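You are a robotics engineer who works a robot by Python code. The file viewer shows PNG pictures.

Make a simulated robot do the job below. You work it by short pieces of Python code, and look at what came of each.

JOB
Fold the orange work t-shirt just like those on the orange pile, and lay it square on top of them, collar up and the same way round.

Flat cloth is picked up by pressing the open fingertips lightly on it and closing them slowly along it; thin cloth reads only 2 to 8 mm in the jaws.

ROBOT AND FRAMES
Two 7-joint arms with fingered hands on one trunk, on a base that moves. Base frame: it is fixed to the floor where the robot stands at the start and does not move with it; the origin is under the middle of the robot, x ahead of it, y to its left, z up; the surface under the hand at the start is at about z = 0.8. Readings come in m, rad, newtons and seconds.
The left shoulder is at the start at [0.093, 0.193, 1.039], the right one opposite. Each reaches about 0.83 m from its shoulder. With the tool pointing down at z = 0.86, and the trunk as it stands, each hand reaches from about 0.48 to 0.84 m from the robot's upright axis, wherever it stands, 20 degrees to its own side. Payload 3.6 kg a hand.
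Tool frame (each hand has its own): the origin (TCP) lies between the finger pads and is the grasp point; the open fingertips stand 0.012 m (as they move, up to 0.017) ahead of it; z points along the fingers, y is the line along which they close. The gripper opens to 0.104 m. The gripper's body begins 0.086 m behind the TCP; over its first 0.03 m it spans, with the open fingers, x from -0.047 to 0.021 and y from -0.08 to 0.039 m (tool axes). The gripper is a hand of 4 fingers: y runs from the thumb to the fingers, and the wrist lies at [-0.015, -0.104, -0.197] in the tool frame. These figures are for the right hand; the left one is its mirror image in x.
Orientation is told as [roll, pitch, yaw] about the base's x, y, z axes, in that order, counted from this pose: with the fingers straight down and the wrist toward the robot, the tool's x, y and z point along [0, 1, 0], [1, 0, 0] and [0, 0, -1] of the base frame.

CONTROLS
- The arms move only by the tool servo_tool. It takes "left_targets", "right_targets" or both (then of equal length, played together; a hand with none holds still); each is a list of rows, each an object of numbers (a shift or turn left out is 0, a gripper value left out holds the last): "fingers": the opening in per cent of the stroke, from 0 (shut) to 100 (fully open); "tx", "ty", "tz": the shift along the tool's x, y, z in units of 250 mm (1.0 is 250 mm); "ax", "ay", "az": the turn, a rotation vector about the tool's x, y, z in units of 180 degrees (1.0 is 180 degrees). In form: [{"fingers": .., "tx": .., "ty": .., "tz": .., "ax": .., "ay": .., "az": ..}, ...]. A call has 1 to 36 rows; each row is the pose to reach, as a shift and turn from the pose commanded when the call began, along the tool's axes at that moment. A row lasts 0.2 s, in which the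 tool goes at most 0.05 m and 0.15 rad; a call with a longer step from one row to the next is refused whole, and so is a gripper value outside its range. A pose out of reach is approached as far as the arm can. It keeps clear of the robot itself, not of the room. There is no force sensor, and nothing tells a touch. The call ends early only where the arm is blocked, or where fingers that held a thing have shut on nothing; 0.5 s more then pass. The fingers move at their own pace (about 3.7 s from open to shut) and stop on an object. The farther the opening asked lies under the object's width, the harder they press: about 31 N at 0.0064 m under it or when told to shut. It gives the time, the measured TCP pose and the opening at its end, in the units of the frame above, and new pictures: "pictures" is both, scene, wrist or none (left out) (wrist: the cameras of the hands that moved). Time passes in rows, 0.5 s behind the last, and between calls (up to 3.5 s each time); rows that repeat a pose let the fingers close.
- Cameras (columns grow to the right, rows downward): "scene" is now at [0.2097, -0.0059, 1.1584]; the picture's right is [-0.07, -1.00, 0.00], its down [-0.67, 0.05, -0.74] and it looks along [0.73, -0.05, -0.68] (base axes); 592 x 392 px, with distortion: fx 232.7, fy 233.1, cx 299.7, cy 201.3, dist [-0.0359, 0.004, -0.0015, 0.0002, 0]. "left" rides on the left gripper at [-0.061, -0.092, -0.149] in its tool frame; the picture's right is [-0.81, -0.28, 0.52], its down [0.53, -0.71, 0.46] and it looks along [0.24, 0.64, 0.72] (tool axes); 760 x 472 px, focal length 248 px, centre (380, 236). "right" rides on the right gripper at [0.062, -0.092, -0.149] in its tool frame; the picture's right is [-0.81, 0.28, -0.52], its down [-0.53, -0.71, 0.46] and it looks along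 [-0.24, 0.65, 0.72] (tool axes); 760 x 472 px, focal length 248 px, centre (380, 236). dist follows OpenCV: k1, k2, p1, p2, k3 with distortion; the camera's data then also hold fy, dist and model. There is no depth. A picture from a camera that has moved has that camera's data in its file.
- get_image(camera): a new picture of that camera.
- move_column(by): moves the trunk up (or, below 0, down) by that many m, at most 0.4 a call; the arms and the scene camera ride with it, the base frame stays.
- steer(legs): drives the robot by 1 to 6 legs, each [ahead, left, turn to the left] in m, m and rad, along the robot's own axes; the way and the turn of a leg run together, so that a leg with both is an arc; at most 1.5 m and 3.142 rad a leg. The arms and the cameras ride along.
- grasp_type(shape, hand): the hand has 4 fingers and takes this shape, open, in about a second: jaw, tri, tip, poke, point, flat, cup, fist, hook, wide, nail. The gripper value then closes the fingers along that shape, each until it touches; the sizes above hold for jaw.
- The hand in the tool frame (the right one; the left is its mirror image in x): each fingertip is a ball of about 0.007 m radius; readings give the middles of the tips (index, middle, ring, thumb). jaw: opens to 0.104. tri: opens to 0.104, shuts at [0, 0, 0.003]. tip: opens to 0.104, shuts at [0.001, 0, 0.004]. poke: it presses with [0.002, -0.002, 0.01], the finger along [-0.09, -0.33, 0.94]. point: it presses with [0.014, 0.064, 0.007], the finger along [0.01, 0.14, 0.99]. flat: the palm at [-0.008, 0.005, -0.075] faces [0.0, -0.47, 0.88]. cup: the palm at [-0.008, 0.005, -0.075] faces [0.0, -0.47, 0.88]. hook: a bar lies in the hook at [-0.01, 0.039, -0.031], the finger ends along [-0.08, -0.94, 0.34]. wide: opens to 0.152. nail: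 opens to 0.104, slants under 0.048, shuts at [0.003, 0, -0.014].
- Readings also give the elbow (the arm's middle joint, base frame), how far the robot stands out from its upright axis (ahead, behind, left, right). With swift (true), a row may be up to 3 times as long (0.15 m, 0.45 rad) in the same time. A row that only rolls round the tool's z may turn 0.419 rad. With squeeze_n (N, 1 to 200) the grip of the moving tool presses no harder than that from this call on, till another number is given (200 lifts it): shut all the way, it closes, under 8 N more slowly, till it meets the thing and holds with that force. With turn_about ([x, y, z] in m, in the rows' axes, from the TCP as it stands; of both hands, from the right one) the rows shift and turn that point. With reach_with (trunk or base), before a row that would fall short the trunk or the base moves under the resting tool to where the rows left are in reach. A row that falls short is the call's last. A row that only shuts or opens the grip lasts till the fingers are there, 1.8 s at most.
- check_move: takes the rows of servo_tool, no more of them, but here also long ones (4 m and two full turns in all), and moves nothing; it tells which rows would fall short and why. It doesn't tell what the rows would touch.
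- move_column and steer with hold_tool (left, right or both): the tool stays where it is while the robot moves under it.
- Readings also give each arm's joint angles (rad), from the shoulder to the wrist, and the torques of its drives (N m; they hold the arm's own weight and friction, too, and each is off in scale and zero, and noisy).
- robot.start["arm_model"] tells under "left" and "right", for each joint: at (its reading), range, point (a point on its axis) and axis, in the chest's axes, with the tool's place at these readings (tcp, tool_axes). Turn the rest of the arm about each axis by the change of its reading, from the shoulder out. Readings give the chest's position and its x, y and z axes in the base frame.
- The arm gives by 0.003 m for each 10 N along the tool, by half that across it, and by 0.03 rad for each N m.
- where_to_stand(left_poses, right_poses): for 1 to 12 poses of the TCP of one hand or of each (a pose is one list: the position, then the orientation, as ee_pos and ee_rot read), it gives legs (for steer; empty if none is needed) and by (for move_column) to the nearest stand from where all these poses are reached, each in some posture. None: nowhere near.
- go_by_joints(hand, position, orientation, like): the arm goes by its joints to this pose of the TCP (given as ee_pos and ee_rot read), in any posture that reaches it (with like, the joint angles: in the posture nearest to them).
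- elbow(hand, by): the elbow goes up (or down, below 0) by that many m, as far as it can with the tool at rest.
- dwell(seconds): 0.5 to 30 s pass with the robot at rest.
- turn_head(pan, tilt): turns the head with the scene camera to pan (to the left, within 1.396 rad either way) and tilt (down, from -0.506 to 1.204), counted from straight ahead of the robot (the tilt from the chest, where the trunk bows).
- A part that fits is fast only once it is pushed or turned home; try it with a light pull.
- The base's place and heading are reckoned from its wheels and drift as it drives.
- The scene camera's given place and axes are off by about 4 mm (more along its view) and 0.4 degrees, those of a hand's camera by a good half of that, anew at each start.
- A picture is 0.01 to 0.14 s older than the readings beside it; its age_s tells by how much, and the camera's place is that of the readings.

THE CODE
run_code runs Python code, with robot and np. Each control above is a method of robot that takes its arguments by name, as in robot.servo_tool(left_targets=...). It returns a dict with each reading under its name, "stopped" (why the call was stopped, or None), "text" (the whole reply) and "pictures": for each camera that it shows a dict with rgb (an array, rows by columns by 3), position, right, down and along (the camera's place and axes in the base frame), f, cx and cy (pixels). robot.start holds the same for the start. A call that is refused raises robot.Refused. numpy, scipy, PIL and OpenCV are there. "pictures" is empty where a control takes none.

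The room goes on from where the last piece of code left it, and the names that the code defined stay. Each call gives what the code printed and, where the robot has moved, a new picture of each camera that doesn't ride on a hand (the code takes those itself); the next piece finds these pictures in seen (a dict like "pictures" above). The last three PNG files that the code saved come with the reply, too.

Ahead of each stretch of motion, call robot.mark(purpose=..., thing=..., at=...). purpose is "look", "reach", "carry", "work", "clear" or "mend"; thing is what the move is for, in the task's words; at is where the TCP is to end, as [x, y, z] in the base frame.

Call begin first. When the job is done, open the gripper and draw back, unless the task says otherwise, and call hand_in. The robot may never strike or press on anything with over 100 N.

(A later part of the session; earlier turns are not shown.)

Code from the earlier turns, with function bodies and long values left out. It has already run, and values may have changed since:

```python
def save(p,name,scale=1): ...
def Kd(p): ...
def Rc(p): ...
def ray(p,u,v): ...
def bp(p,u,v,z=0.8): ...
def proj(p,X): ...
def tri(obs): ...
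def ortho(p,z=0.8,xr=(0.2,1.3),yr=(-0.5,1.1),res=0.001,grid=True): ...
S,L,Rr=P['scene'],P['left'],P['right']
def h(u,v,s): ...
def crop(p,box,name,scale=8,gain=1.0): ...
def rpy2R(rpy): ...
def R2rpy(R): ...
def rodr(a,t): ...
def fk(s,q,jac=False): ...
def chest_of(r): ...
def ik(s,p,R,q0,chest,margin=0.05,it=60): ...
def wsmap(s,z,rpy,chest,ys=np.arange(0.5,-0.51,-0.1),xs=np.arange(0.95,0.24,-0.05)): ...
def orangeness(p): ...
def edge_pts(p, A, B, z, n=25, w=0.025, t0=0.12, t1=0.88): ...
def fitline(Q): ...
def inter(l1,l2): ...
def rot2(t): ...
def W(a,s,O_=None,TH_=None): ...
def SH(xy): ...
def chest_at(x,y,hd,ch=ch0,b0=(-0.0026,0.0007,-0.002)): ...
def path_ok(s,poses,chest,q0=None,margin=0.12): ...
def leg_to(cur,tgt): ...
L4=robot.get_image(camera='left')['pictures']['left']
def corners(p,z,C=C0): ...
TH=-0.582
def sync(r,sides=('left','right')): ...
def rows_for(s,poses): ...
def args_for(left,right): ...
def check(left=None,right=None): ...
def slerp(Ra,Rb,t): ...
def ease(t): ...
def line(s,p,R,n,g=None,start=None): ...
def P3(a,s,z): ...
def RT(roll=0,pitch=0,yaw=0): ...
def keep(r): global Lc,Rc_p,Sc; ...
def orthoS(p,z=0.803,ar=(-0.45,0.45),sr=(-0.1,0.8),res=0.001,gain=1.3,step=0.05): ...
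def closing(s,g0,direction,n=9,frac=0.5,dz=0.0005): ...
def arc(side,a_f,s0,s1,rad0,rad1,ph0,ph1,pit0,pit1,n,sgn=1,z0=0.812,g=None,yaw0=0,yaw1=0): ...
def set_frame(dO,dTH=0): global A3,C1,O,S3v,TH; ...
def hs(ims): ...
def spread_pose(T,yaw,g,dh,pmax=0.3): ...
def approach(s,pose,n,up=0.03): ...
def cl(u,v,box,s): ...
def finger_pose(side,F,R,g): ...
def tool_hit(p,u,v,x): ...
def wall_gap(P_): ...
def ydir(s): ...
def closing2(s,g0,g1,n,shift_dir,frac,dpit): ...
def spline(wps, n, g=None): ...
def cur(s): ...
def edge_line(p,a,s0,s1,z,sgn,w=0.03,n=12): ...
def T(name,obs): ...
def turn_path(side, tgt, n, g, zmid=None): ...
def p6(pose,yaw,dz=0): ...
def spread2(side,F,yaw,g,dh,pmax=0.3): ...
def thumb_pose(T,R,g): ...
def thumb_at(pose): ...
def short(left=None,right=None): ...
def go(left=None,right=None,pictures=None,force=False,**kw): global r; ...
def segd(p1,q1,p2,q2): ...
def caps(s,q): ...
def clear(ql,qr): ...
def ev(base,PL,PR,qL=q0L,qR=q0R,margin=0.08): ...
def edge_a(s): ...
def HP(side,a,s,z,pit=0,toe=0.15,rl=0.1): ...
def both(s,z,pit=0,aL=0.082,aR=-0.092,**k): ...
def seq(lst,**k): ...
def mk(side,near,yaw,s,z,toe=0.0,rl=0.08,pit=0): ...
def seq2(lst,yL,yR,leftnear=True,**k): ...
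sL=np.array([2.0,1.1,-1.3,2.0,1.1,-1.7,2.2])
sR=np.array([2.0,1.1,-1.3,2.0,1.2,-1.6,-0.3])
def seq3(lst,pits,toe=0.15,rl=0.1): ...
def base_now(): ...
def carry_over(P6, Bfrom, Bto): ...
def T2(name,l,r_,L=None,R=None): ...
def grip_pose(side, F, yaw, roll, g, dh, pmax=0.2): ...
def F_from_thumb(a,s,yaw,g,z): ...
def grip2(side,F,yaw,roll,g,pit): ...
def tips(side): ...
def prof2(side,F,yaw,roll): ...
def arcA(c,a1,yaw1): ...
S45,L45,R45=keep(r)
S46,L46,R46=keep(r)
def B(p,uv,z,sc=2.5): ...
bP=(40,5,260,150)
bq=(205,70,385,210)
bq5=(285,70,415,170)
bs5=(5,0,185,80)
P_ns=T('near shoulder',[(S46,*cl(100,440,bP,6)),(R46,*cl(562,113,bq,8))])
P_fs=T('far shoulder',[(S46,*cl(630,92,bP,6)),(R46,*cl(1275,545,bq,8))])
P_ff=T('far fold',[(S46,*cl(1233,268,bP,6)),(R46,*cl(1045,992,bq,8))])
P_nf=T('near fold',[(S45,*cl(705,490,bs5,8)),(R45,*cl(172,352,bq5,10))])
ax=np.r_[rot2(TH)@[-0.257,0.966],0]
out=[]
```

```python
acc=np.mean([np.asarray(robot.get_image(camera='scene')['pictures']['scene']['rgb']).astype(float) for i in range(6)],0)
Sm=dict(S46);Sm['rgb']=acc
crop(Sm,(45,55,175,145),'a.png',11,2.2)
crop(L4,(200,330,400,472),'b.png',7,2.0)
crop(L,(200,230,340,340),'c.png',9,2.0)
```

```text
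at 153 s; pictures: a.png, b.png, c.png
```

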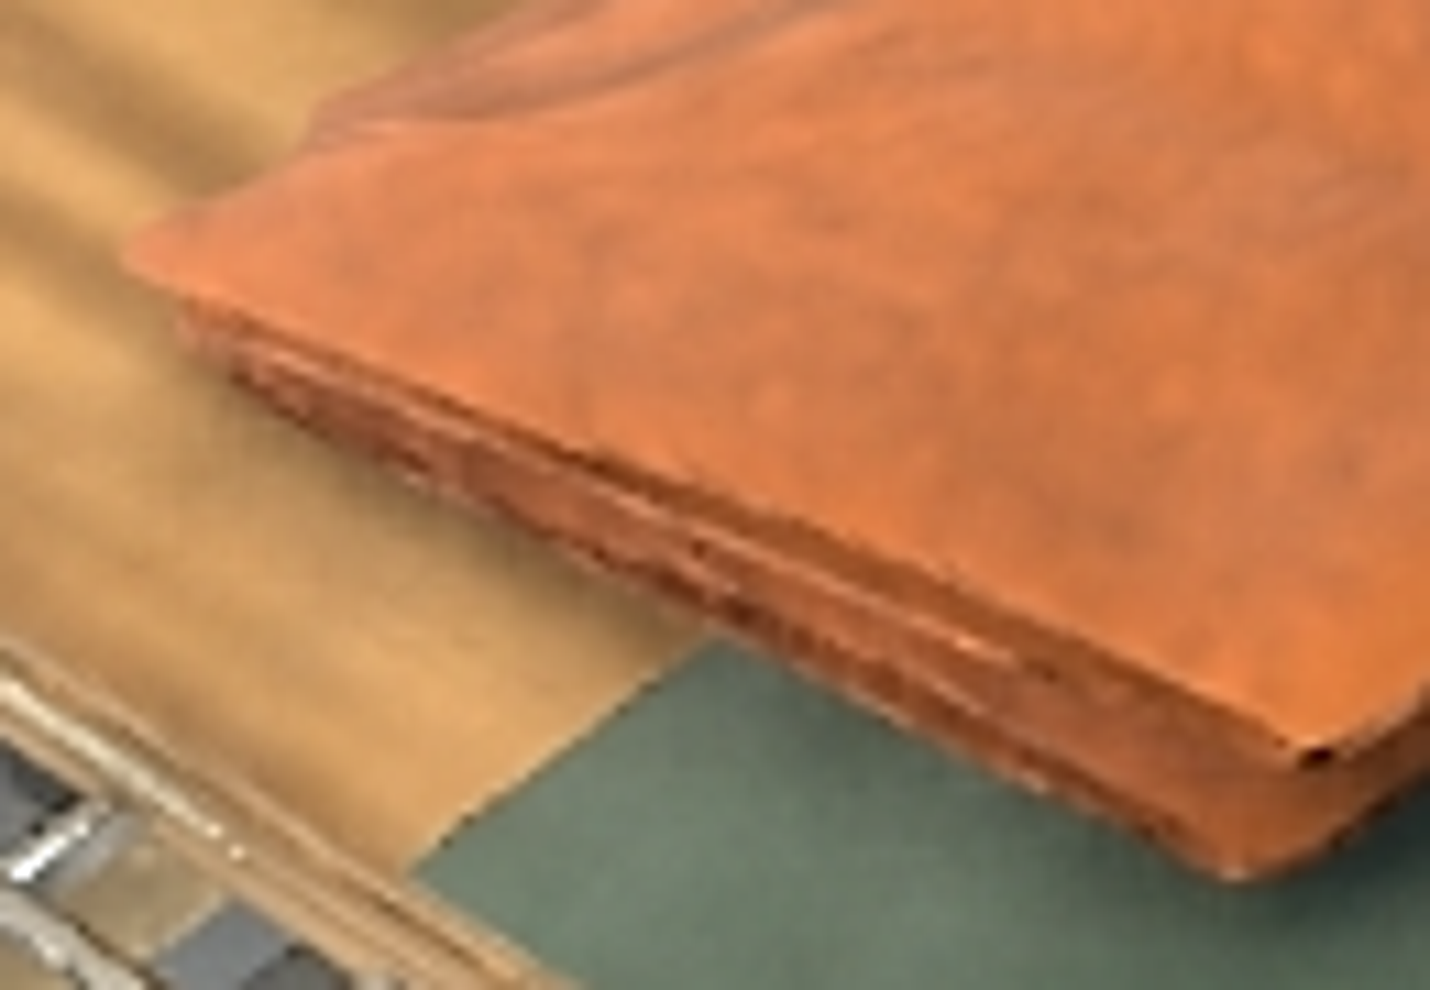

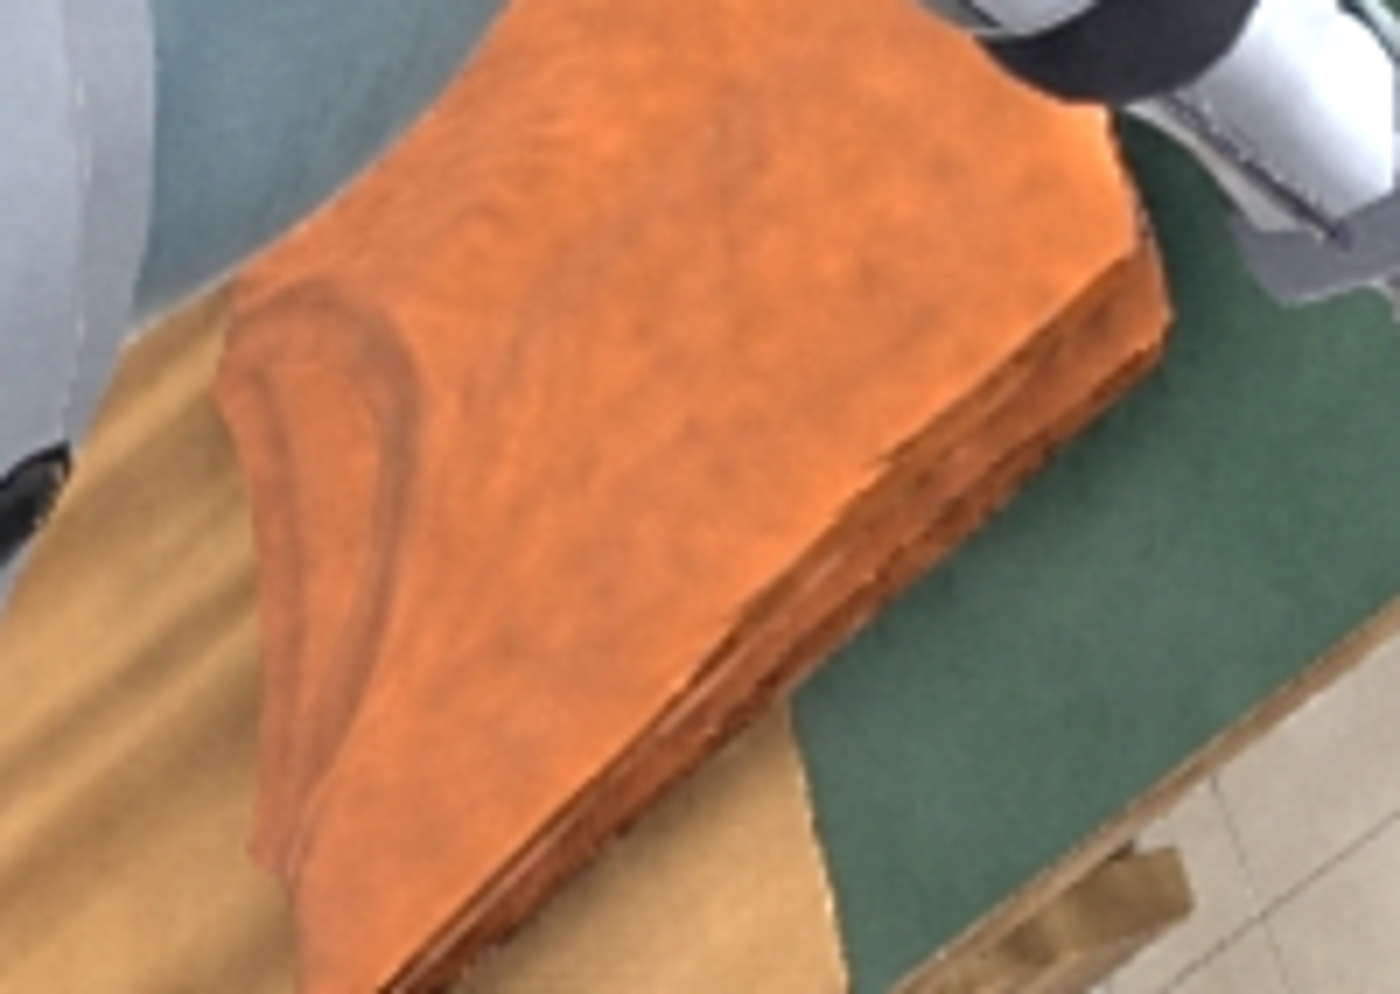

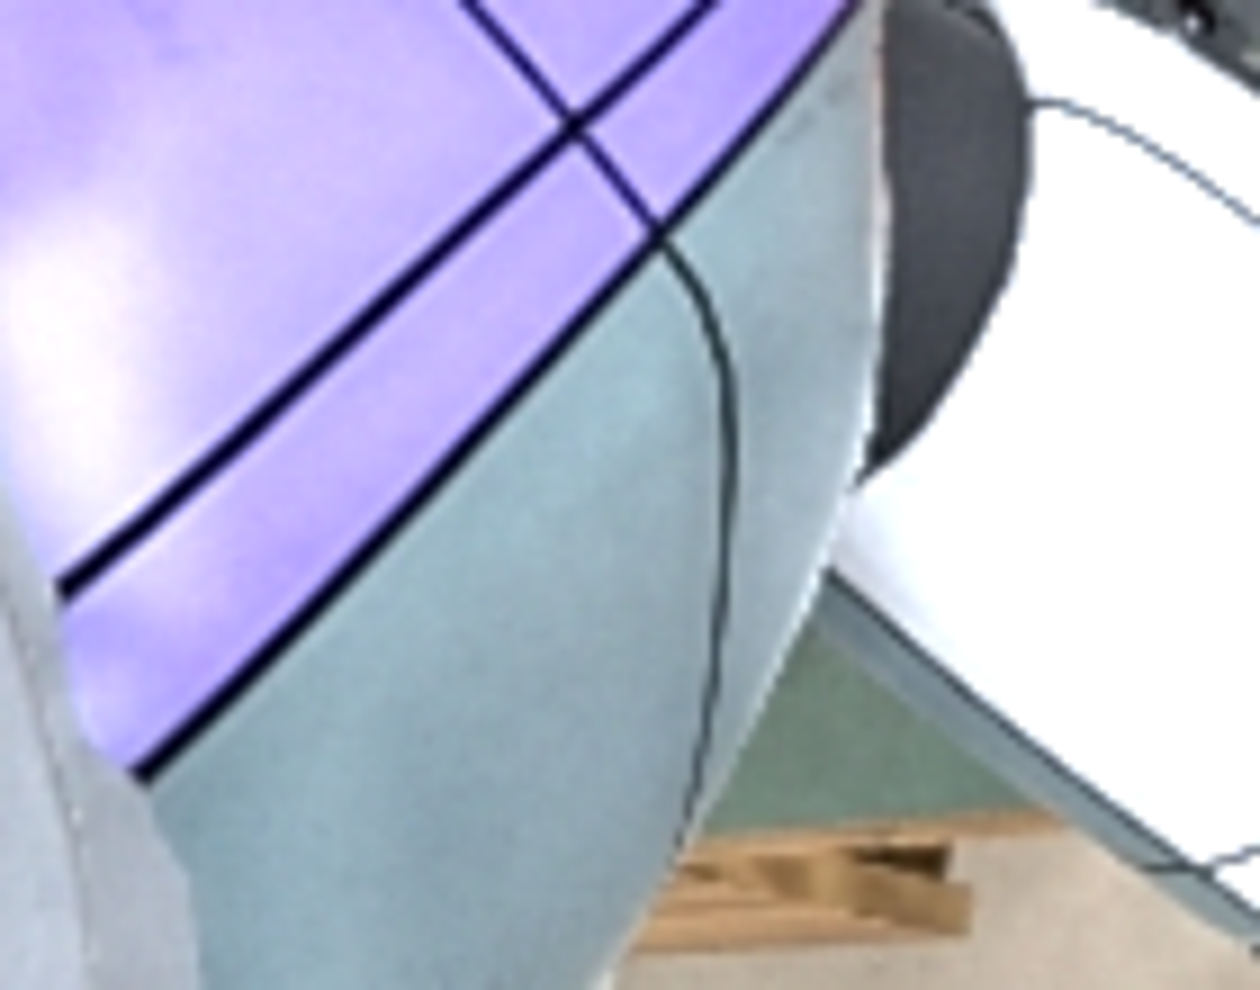

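```python
Bn=base_now();B2=np.array([-0.518,0.365,0.55]);lg=leg_to(Bn,B2);print(lg)
D=[(0.52,0.972),(0.58,0.92),(0.65,0.84),(0.70,0.83)]
print(ev(B2,*seq3(D,[-0.2,-0.1,0,-0.1],toe=0.2),sL,sR,margin=0.04)[:3])
robot.mark(purpose='work',thing='hem of the orange t-shirt, half fold',at=P3(-0.093,0.65,0.84).tolist())
r=robot.steer(legs=[lg],hold_tool='both');sync(r);print(r['stopped'],base_now(),np.round(cur('left'),4),np.round(cur('right'),4),r['left_grip_width'],r['right_grip_width'],r['left_joint angles'],r['right_joint angles'])
S47,L47,R47=keep(r)
```

```text
[0.08647879638721108, 0.1206981895159696, 0.02300000000000013]
(np.float64(2.769566045127456e-05), np.float64(0.00011832857697815092), np.float64(0.062688948748834))
None [-0.526   0.2829  0.534 ] [-0.0943  0.5193  0.9719 -0.099  -0.204   1.361 ] [ 0.0868  0.517   0.9728  0.094  -0.203   1.763 ] 0.0026 0.003 [2.714, 0.079, -1.73, 1.819, 1.447, -1.965, 2.442] [2.101, 0.515, -0.932, 1.012, 1.822, -1.459, -0.714]
at 156 s; pictures: scene, scene.png, left.png, right.png
```

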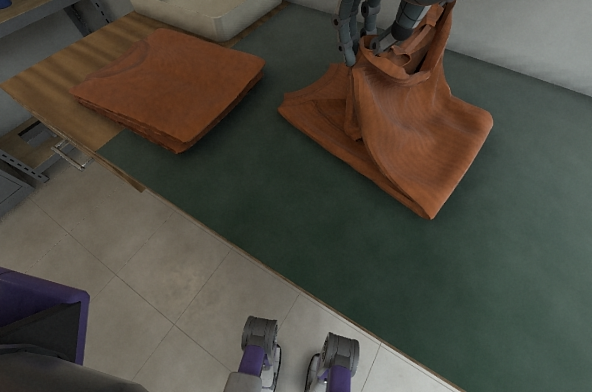

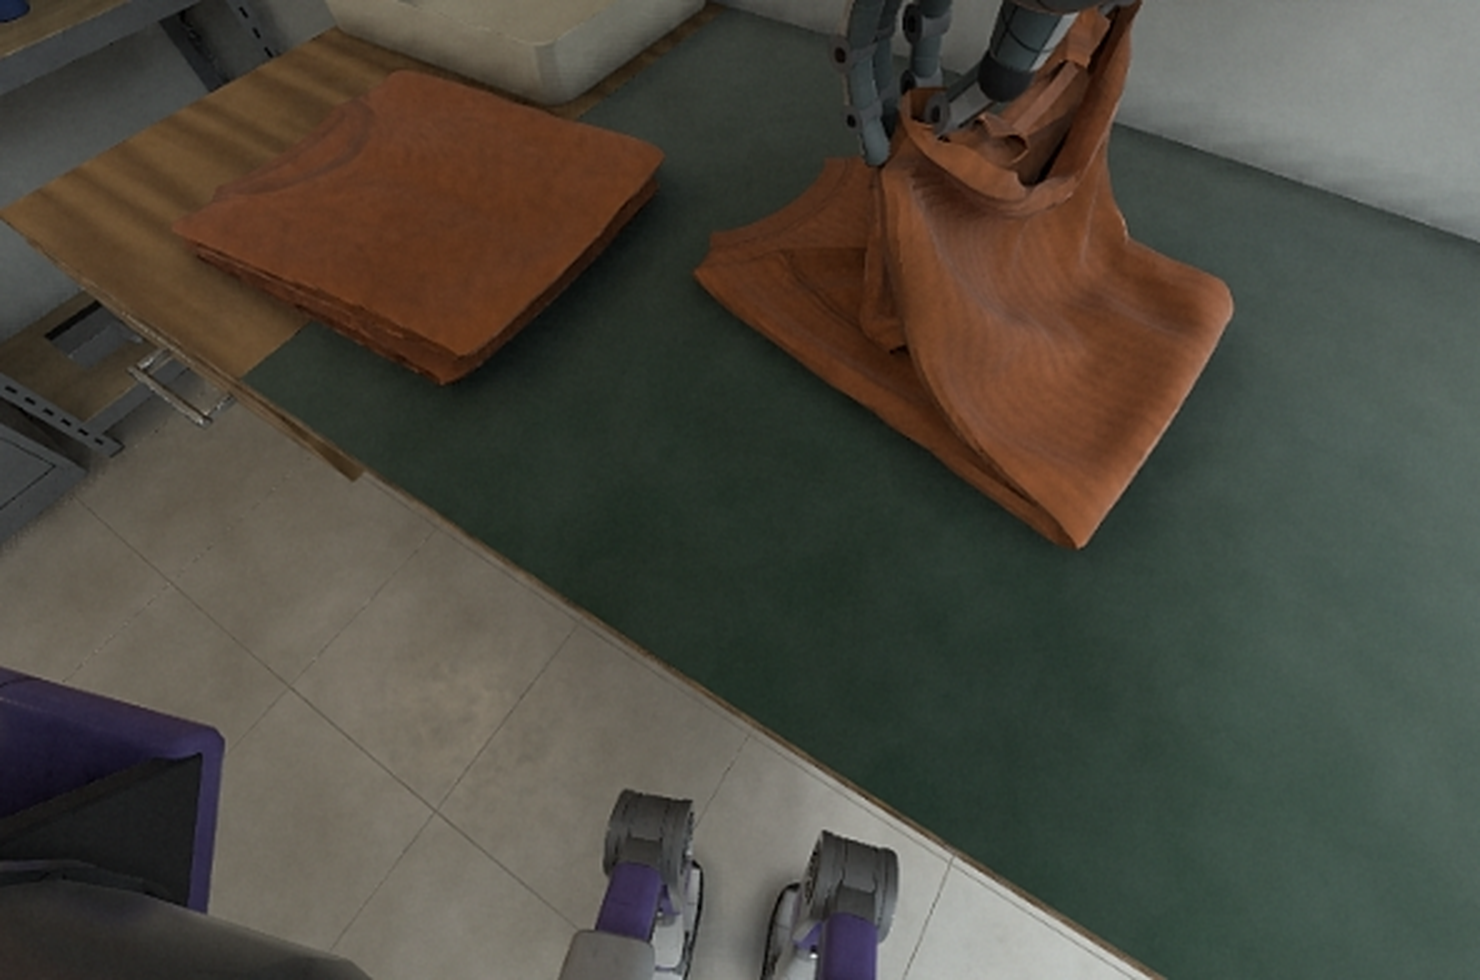

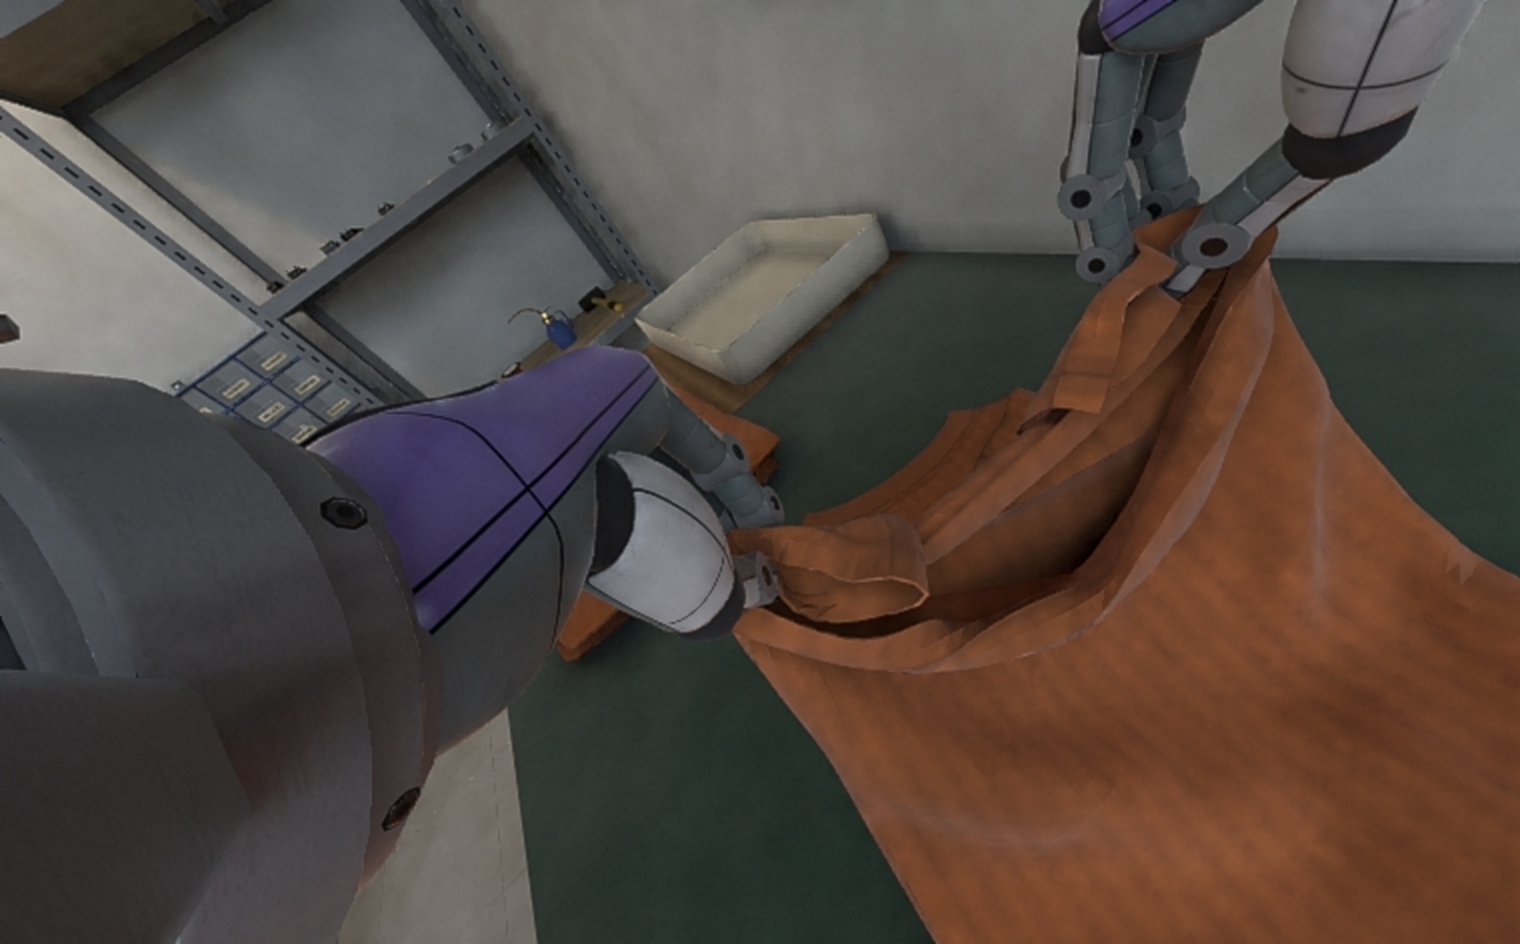

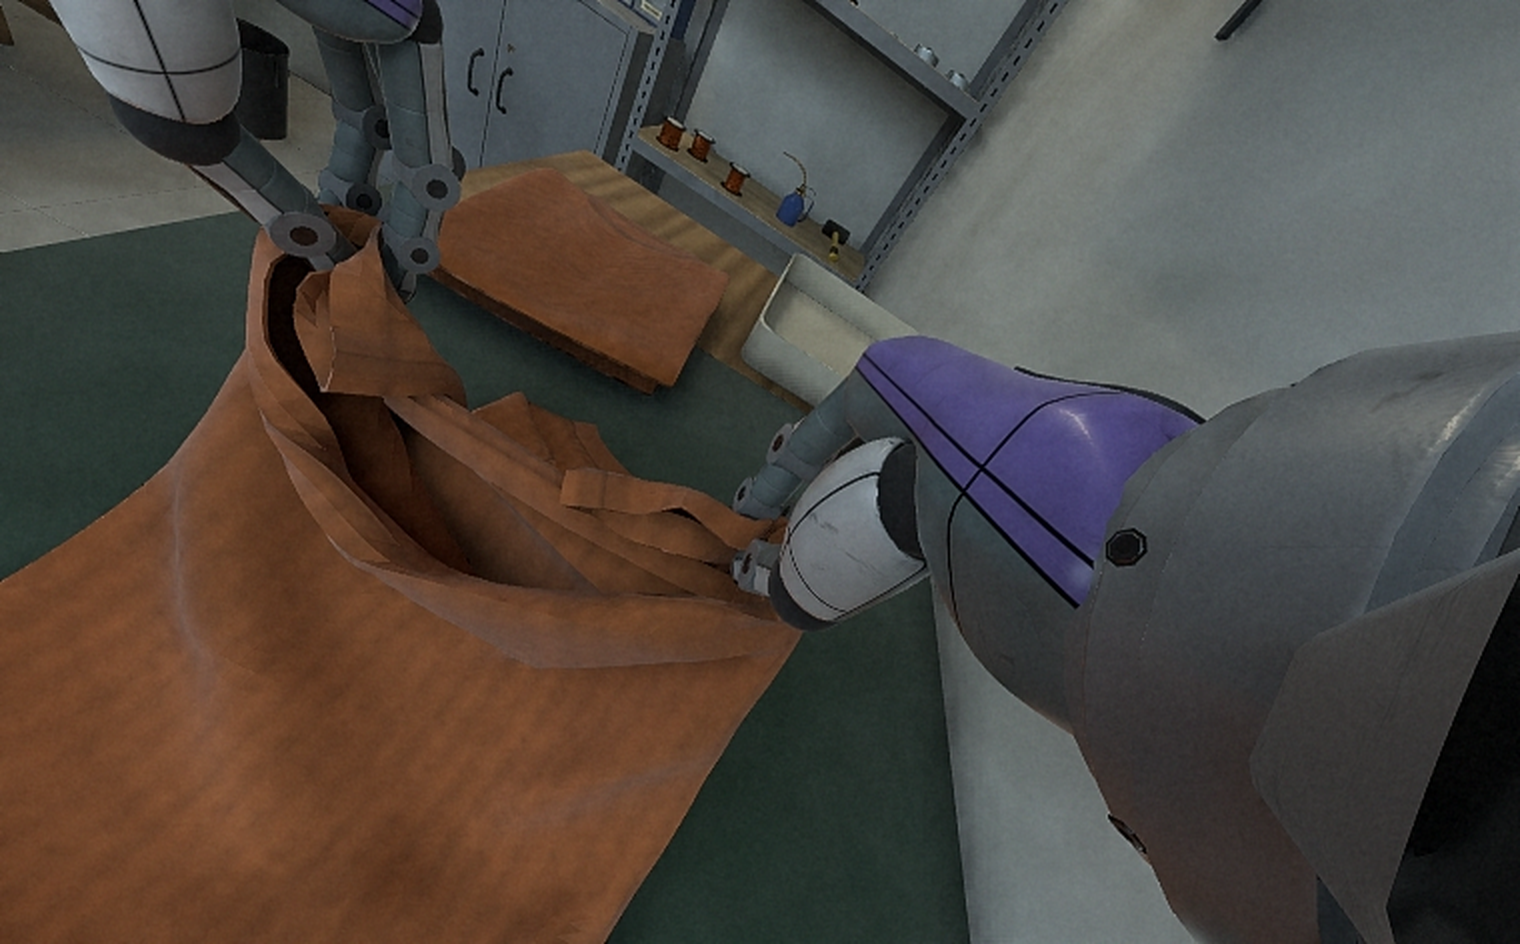

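```python
print([l for l in r['text'].split('\n') if 'short' in l or 'keep' in l or 'reach' in l])
for nm,p in(('S47',S47),):
    e=edge_line(p,-0.13,0.37,0.65,0.806,-1,n=6);print(nm,'near',[(round(x[1],2),round(x[0],3)) for x in e.tolist()])
print('far edge L', [B(L47,uv,0.82,2) for uv in[(1515,572),(1440,530)]],'R',[B(R47,uv,0.81,2) for uv in[(610,940),(650,870)]])
print('neck',B(S47,(712,235),0.805),B(S47,(826,160),0.805),B(L47,(950,411),0.805,2),B(R47,(595,425),0.805,2),'fold',B(S47,(1078,549),0.806),B(S47,(1232,312),0.815))
cl_,cr_=cur('left'),cur('right')
def arcD(c,a1,s1,z1,pit,n=12):
    return spline([[0,*c],[0.5,(c[0]+a1)/2,c[1]+0.6*(s1-c[1]),c[2]+0.42*(z1-c[2]),c[3],(c[4]+pit)/2,c[5]],[1,a1,s1,z1,c[3],pit,c[5]]],n,0)
for s1 in(0.60,0.62,0.64,0.66,0.68):
  for pit in(-0.15,-0.35):
    print(s1,pit,short(arcD(cl_,-0.09,s1,0.845,-0.1),arcD(cr_,0.091,s1,0.845,pit)))
```

```text
['cut short: leg 1']
S47 near [(0.65, -0.121), (0.59, -0.125), (0.54, -0.128), (0.48, -0.129), (0.43, -0.131), (0.37, -0.132)]
far edge L [[0.1384, 0.4235], [0.1436, 0.4467]] R [[0.1382, 0.4403], [0.1414, 0.4693]]
neck [-0.0664, 0.7063] [0.085, 0.701] [0.0848, 0.6987] [-0.0655, 0.704] fold [-0.1275, 0.3341] [0.133, 0.3369]
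0.6 -0.15 []
0.6 -0.35 []
0.62 -0.15 []
0.62 -0.35 []
0.64 -0.15 ['row 11, 12 (row 11: the arm is stretched; short by 0.013 m and 0.0 rad; the last pose is in reach with the trunk moved by -0.05 m; with reach_with the robot looks for a place from which the rows are in reach)']
0.64 -0.35 []
0.66 -0.15 ['row 9, 10, 11, 12 (row 9: the arm is stretched; short by 0.017 m and 0.0 rad; the last pose is in reach with the trunk moved by -0.25 m; with reach_with the robot looks for a place from which the rows are in reach)']
0.66 -0.35 ['row 11, 12 (row 11: the arm is stretched; short by 0.013 m and 0.017 rad; the last pose is in reach with the trunk moved by -0.05 m; with reach_with the robot looks for a place from which the rows are in reach)']
0.68 -0.15 ['row 8, 9, 10, 11, 12 (row 8: the arm is stretched; short by 0.019 m and 0.0 rad; no clear posture reaches the last pose from here; it does with the base 0.1 m ahead and 0.0 to the left; it does with the tool turned by [0.192, -0.471, -0.087] rad about the base axes; with reach_with the robot looks for a place from which the rows are in reach)']
0.68 -0.35 ['row 9, 10, 11, 12 (row 9: the arm is stretched; short by 0.015 m and 0.017 rad; the last pose is in reach with the trunk moved by -0.1 m; with reach_with the robot looks for a place from which the rows are in reach)']
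at 160 s; pictures: scene
```

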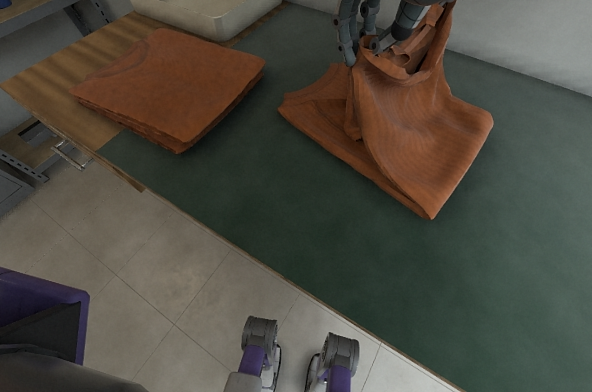

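```python
Lq=arcD(cl_,-0.088,0.615,0.878,-0.05,9);Rq=arcD(cr_,0.093,0.615,0.878,-0.12,9)
robot.mark(purpose='work',thing='hem of the orange t-shirt, half fold',at=Lq[-1][0].tolist())
go(Lq,Rq)
Bn=base_now();B2=np.array([-0.518,0.385,0.55]);lg=leg_to(Bn,B2)
r=robot.steer(legs=[lg],hold_tool='both');sync(r);print(r['stopped'],[l for l in r['text'].split('\n') if 'short' in l],base_now(),np.round(cur('left'),4),np.round(cur('right'),4),r['left_grip_width'],r['right_grip_width'],r['left_joint angles'],r['right_joint angles'])
S48,L48,R48=keep(r)
```

```text
left pos [-0.0883  0.6158  0.8771] err [ 0.0002  0.0008 -0.0009] rot [-0.096, -0.049, 0.773] w 0.0026 q [2.543, 0.361, -1.874, 1.883, 1.253, -1.716, 2.332] tq [14.87, 0.09, 6.82, -1.78, -0.58, -0.46, 0.14]
right pos [0.0933 0.6153 0.8774] err [ 0.0004  0.0001 -0.0006] rot [0.096, -0.115, 1.175] w 0.003 q [2.143, 0.077, -0.998, 0.332, 1.71, -1.37, -1.03] tq [21.52, 0.75, 2.43, 3.91, 0.6, 0.27, 0.08]
None [] [-0.5204  0.3887  0.549 ] [-0.0889  0.6165  0.8777 -0.098  -0.052   1.359 ] [ 0.0923  0.6163  0.878   0.096  -0.122   1.766 ] 0.0026 0.003 [2.529, 0.099, -1.792, 1.868, 1.367, -1.827, 2.543] [1.944, 0.565, -0.972, 1.107, 1.758, -1.374, -0.749]
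at 165 s; pictures: scene, scene.png, left.png, right.png
```

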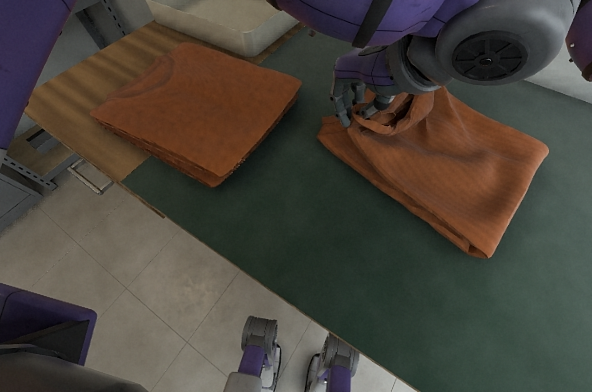

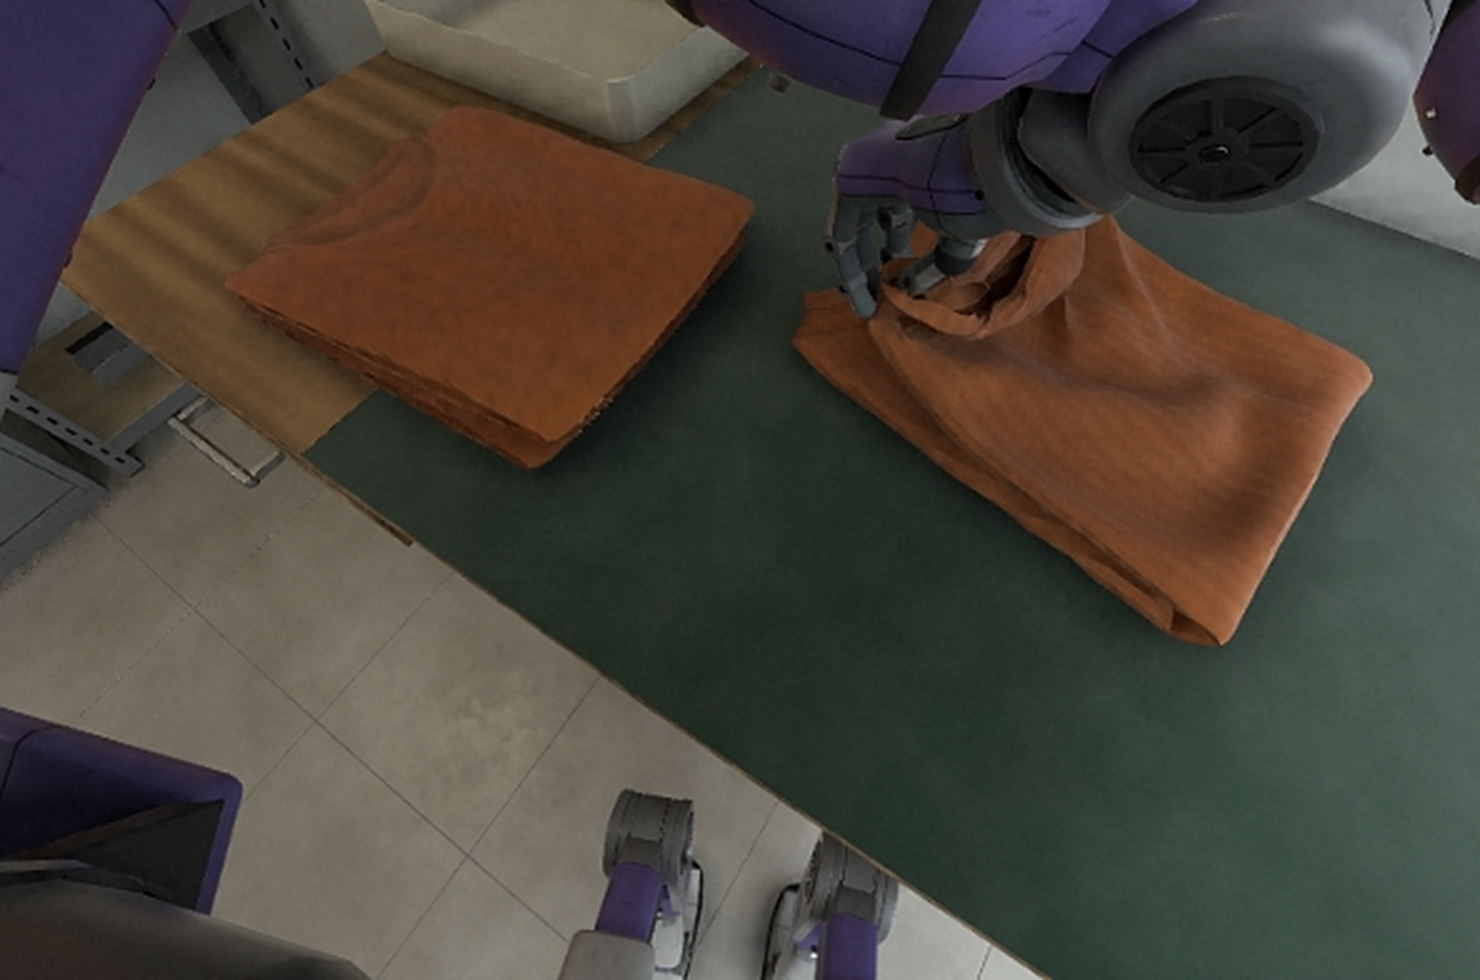

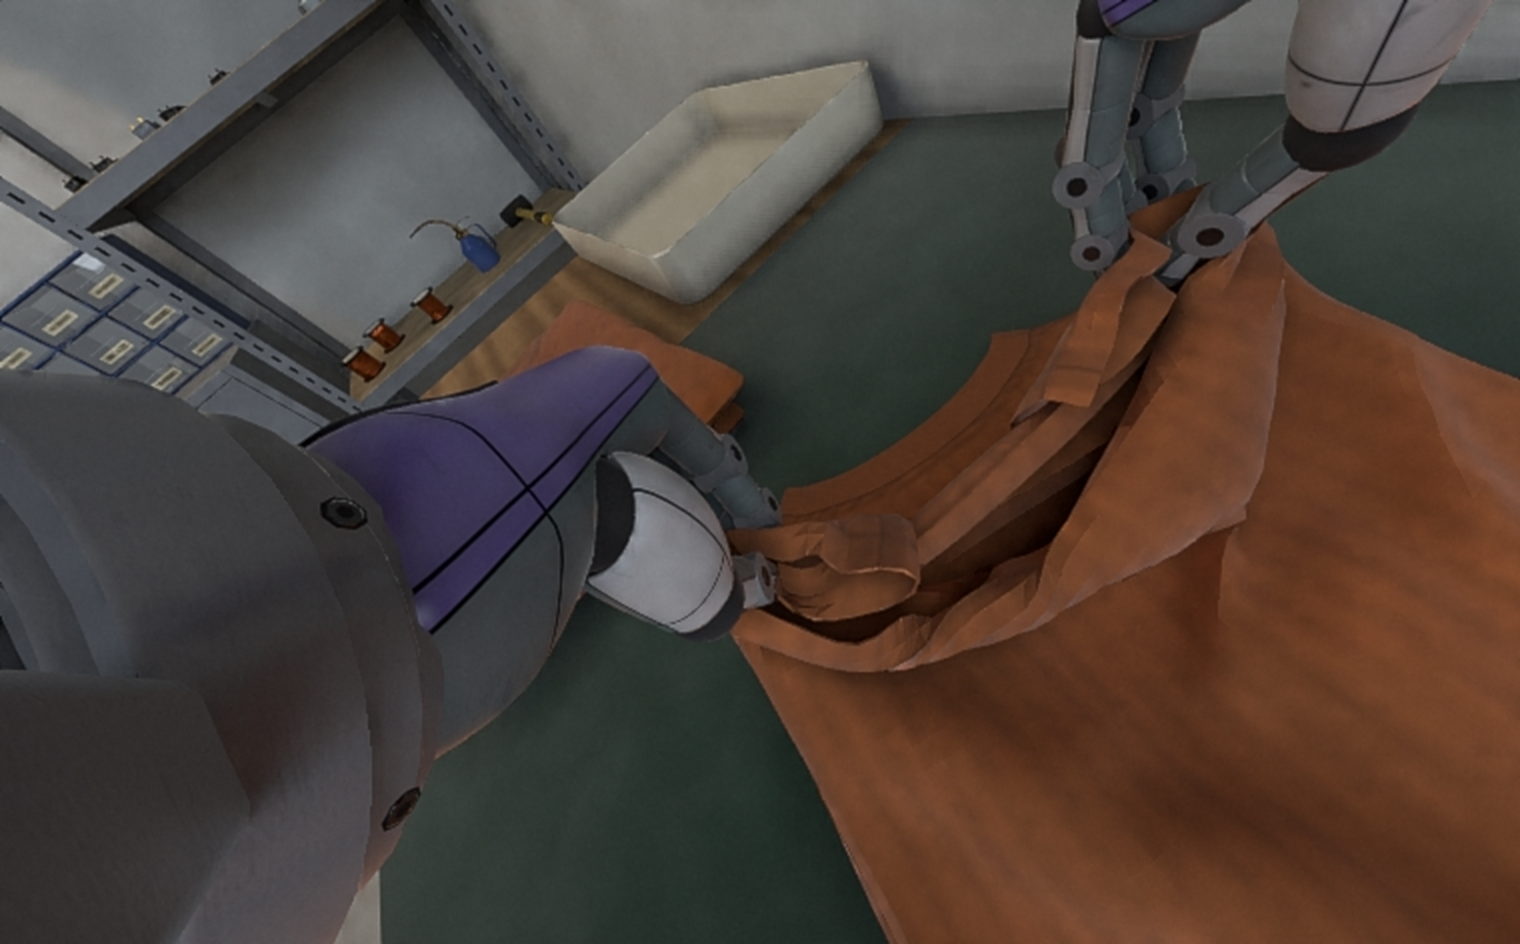

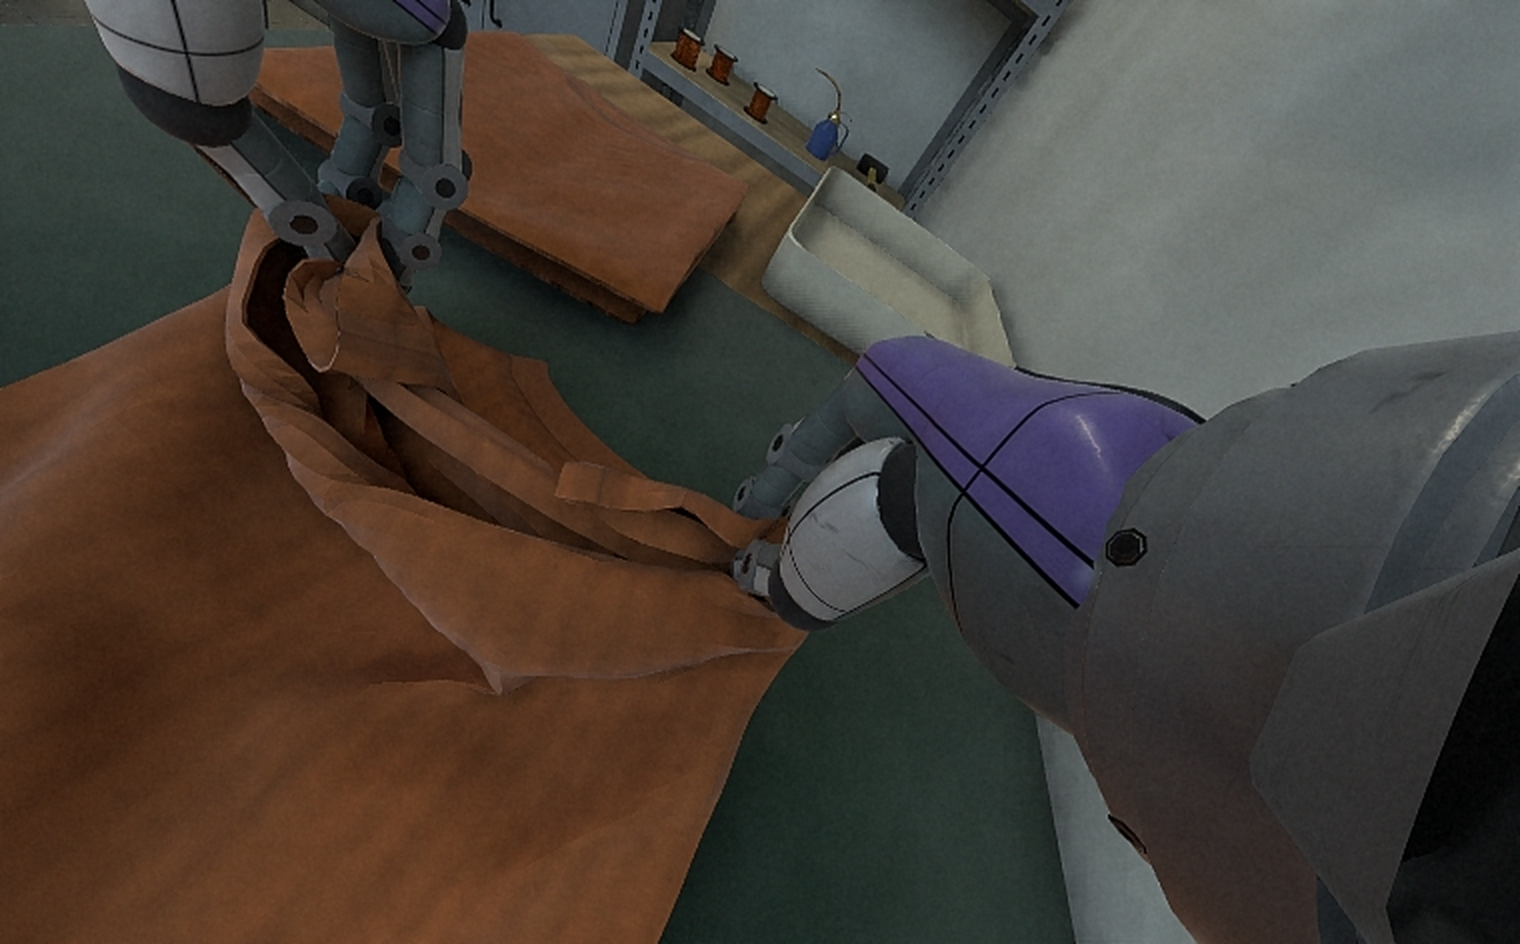

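```python
def fold_pts(p,z=0.815,s=0.345):
    uv=edge_pts(p,W(-0.11,s),W(0.12,s),z,n=6,w=0.03,t0=0,t1=1);return [SH(bp(p,u,v,z)).round(3).tolist() for u,v in uv]
print(fold_pts(S47));print(fold_pts(S48))
print('neck',B(S48,(806,293),0.805),B(L48,(993,334),0.805,2),B(L48,(786,490),0.805,2),B(R48,(545,361),0.805,2),'shoulder',B(S48,(792,343),0.812))
T('far neck',[(L48,*h(993,334,2))]+[(L47,*h(950,411,2))]);T('near neck',[(L48,*h(786,490,2)),(R48,*h(545,361,2)),(S48,*h(806,293,2.5))])
T('swag',[(L48,*h(1245,515,2)),(R48,*h(497,692,2))])
e=edge_line(S48,-0.13,0.37,0.65,0.806,-1,n=6);print('near',[(round(x[1],2),round(x[0],3)) for x in e.tolist()])
crop(S48,(300,70,570,280),'a.png',5,1.6)
```

```text
[[-0.11, 0.334], [-0.064, 0.332], [-0.018, 0.332], [0.028, 0.332], [0.074, 0.333], [0.12, 0.336]]
[[-0.11, 0.353], [-0.064, 0.353], [-0.018, 0.351], [0.028, 0.35], [0.074, 0.351], [0.12, 0.348]]
neck [-0.0652, 0.7107] [0.0835, 0.7] [-0.0664, 0.704] [-0.0656, 0.7069] shoulder [-0.1185, 0.6802]
far neck [0.0894 0.7076 0.7962] [0. 0.]
near neck [-0.0662  0.7082  0.8039] [0.0025 0.0003 0.0027]
swag [0.0473 0.5488 0.8324] [0.0003 0.0003]
near [(0.65, -0.122), (0.54, -0.13), (0.48, -0.13), (0.43, -0.132), (0.37, -0.131)]
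at 165 s; pictures: a.png
```

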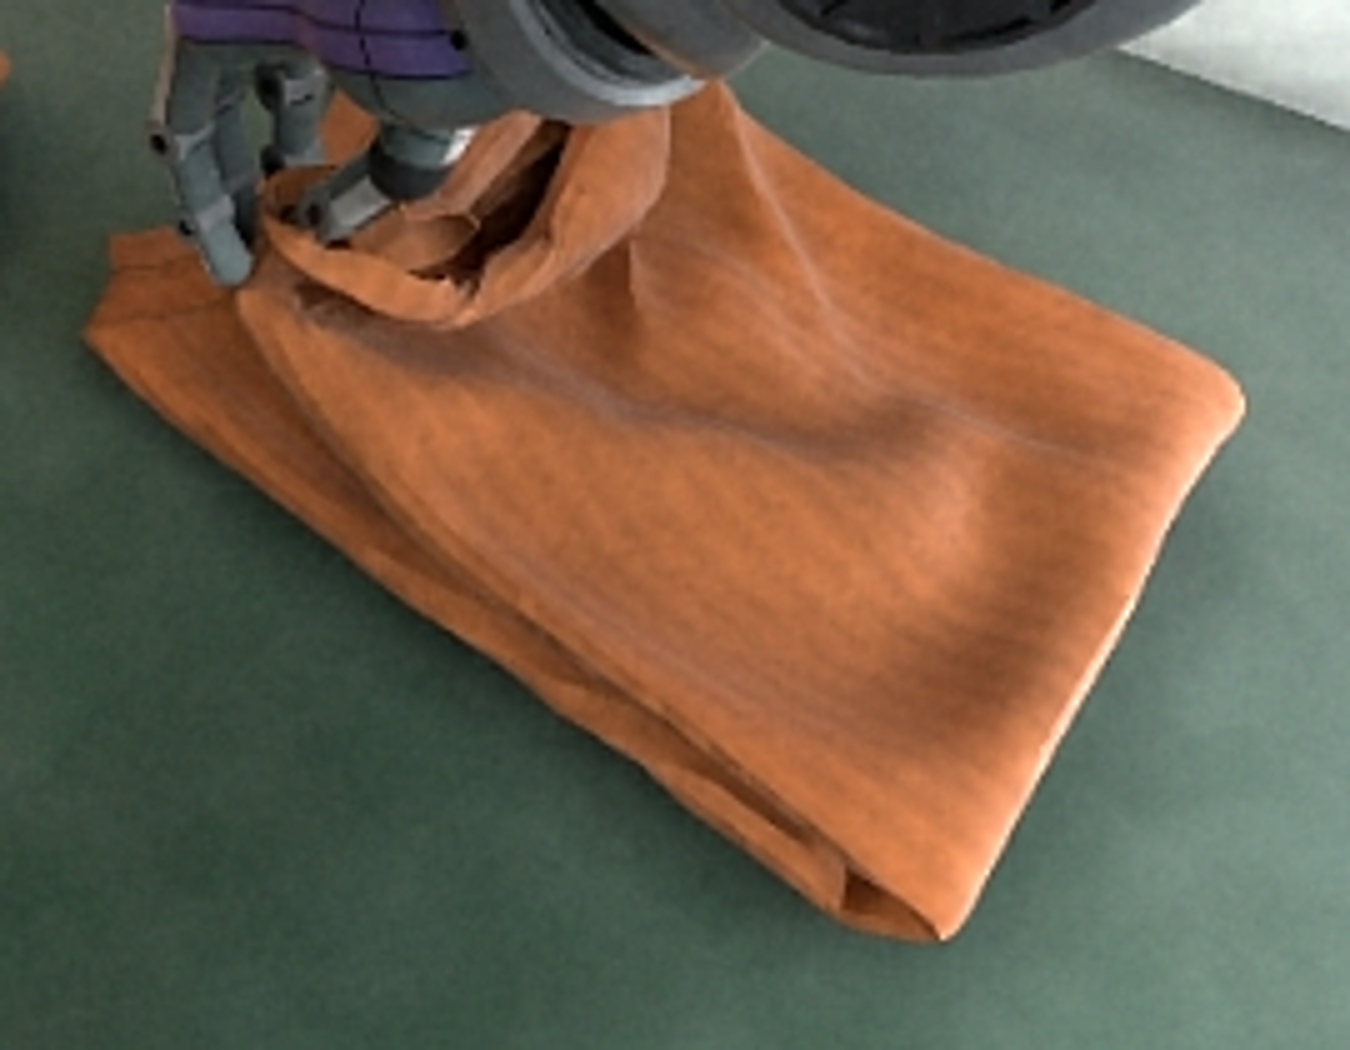

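```python
cl_,cr_=cur('left'),cur('right')
def land(c,a1,z1):
    return spline([[0,*c],[0.55,(c[0]+a1)/2,0.629,0.853,c[3],0.03,c[5]],[1,a1,0.636,z1,c[3],0.08,c[5]]],5,0)
Lq=land(cl_,-0.089,0.836);Rq=land(cr_,0.093,0.839)
def brush(q,c,sg,zb):
    T0=thumb_at((q[-1][0],q[-1][1],3));t=SH(T0);out=[]
    for g,da,ds,z,pit in[(8,0,0,T0[2],0.06),(14,0,0,T0[2],0.02),(20,0,0,T0[2]-0.001,-0.04),(26,0.001,0.002,zb+0.003,-0.12),(32,0.003,0.010,zb+0.001,-0.2),(32,0.007,0.022,zb,-0.25),(32,0.011,0.036,zb-0.002,-0.28),(32,0.015,0.050,zb-0.004,-0.3),(32,0.018,0.062,zb-0.003,-0.3),(32,0.019,0.068,zb+0.012,-0.28),(32,0.017,0.062,zb+0.04,-0.2),(32,0.012,0.045,zb+0.065,-0.1)]:
        out.append(thumb_pose(P3(t[0]+sg*da,t[1]+ds,z),RT(c[3],pit,c[5]),g))
    return out
Lb=brush(Lq,cl_,-1,0.828);Rb=brush(Rq,cr_,1,0.830)
print(short(Lq+Lb,Rq+Rb))
for nm,b in(('L',Lb),('R',Rb)):
    p,R,g=b[9];f=p+R@np.array([0.0,0.025,0.004]);print(nm,'fingers at furthest',SH(f),f[2])
robot.mark(purpose='work',thing='hem of the orange t-shirt, half fold',at=Lb[8][0].tolist())
go(Lq+Lb,Rq+Rb,'both');S49,L49,R49=keep(r)
```

```text
[]
L fingers at furthest [-0.0996  0.7413] 0.8525545835158568
R fingers at furthest [0.1042 0.7414] 0.8545543973633718
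left pos [-0.0981  0.6949  0.8985] err [-0.0003 -0.0002  0.0001] rot [-0.094, -0.101, 0.77] w 0.0329 q [2.595, 0.3, -1.85, 1.948, 1.306, -1.789, 2.409] tq [13.65, -0.02, 6.33, -1.98, -0.64, -0.5, 0.14]
right pos [0.1021 0.6954 0.9002] err [ 0.0001  0.0002 -0.0002] rot [0.096, -0.101, 1.173] w 0.0326 q [2.107, 0.232, -0.967, 0.611, 1.672, -1.414, -0.874] tq [21.38, -0.01, 3.92, 3.36, 0.72, 0.21, -0.06]
at 171 s; pictures: scene, scene.png, left.png, right.png
```

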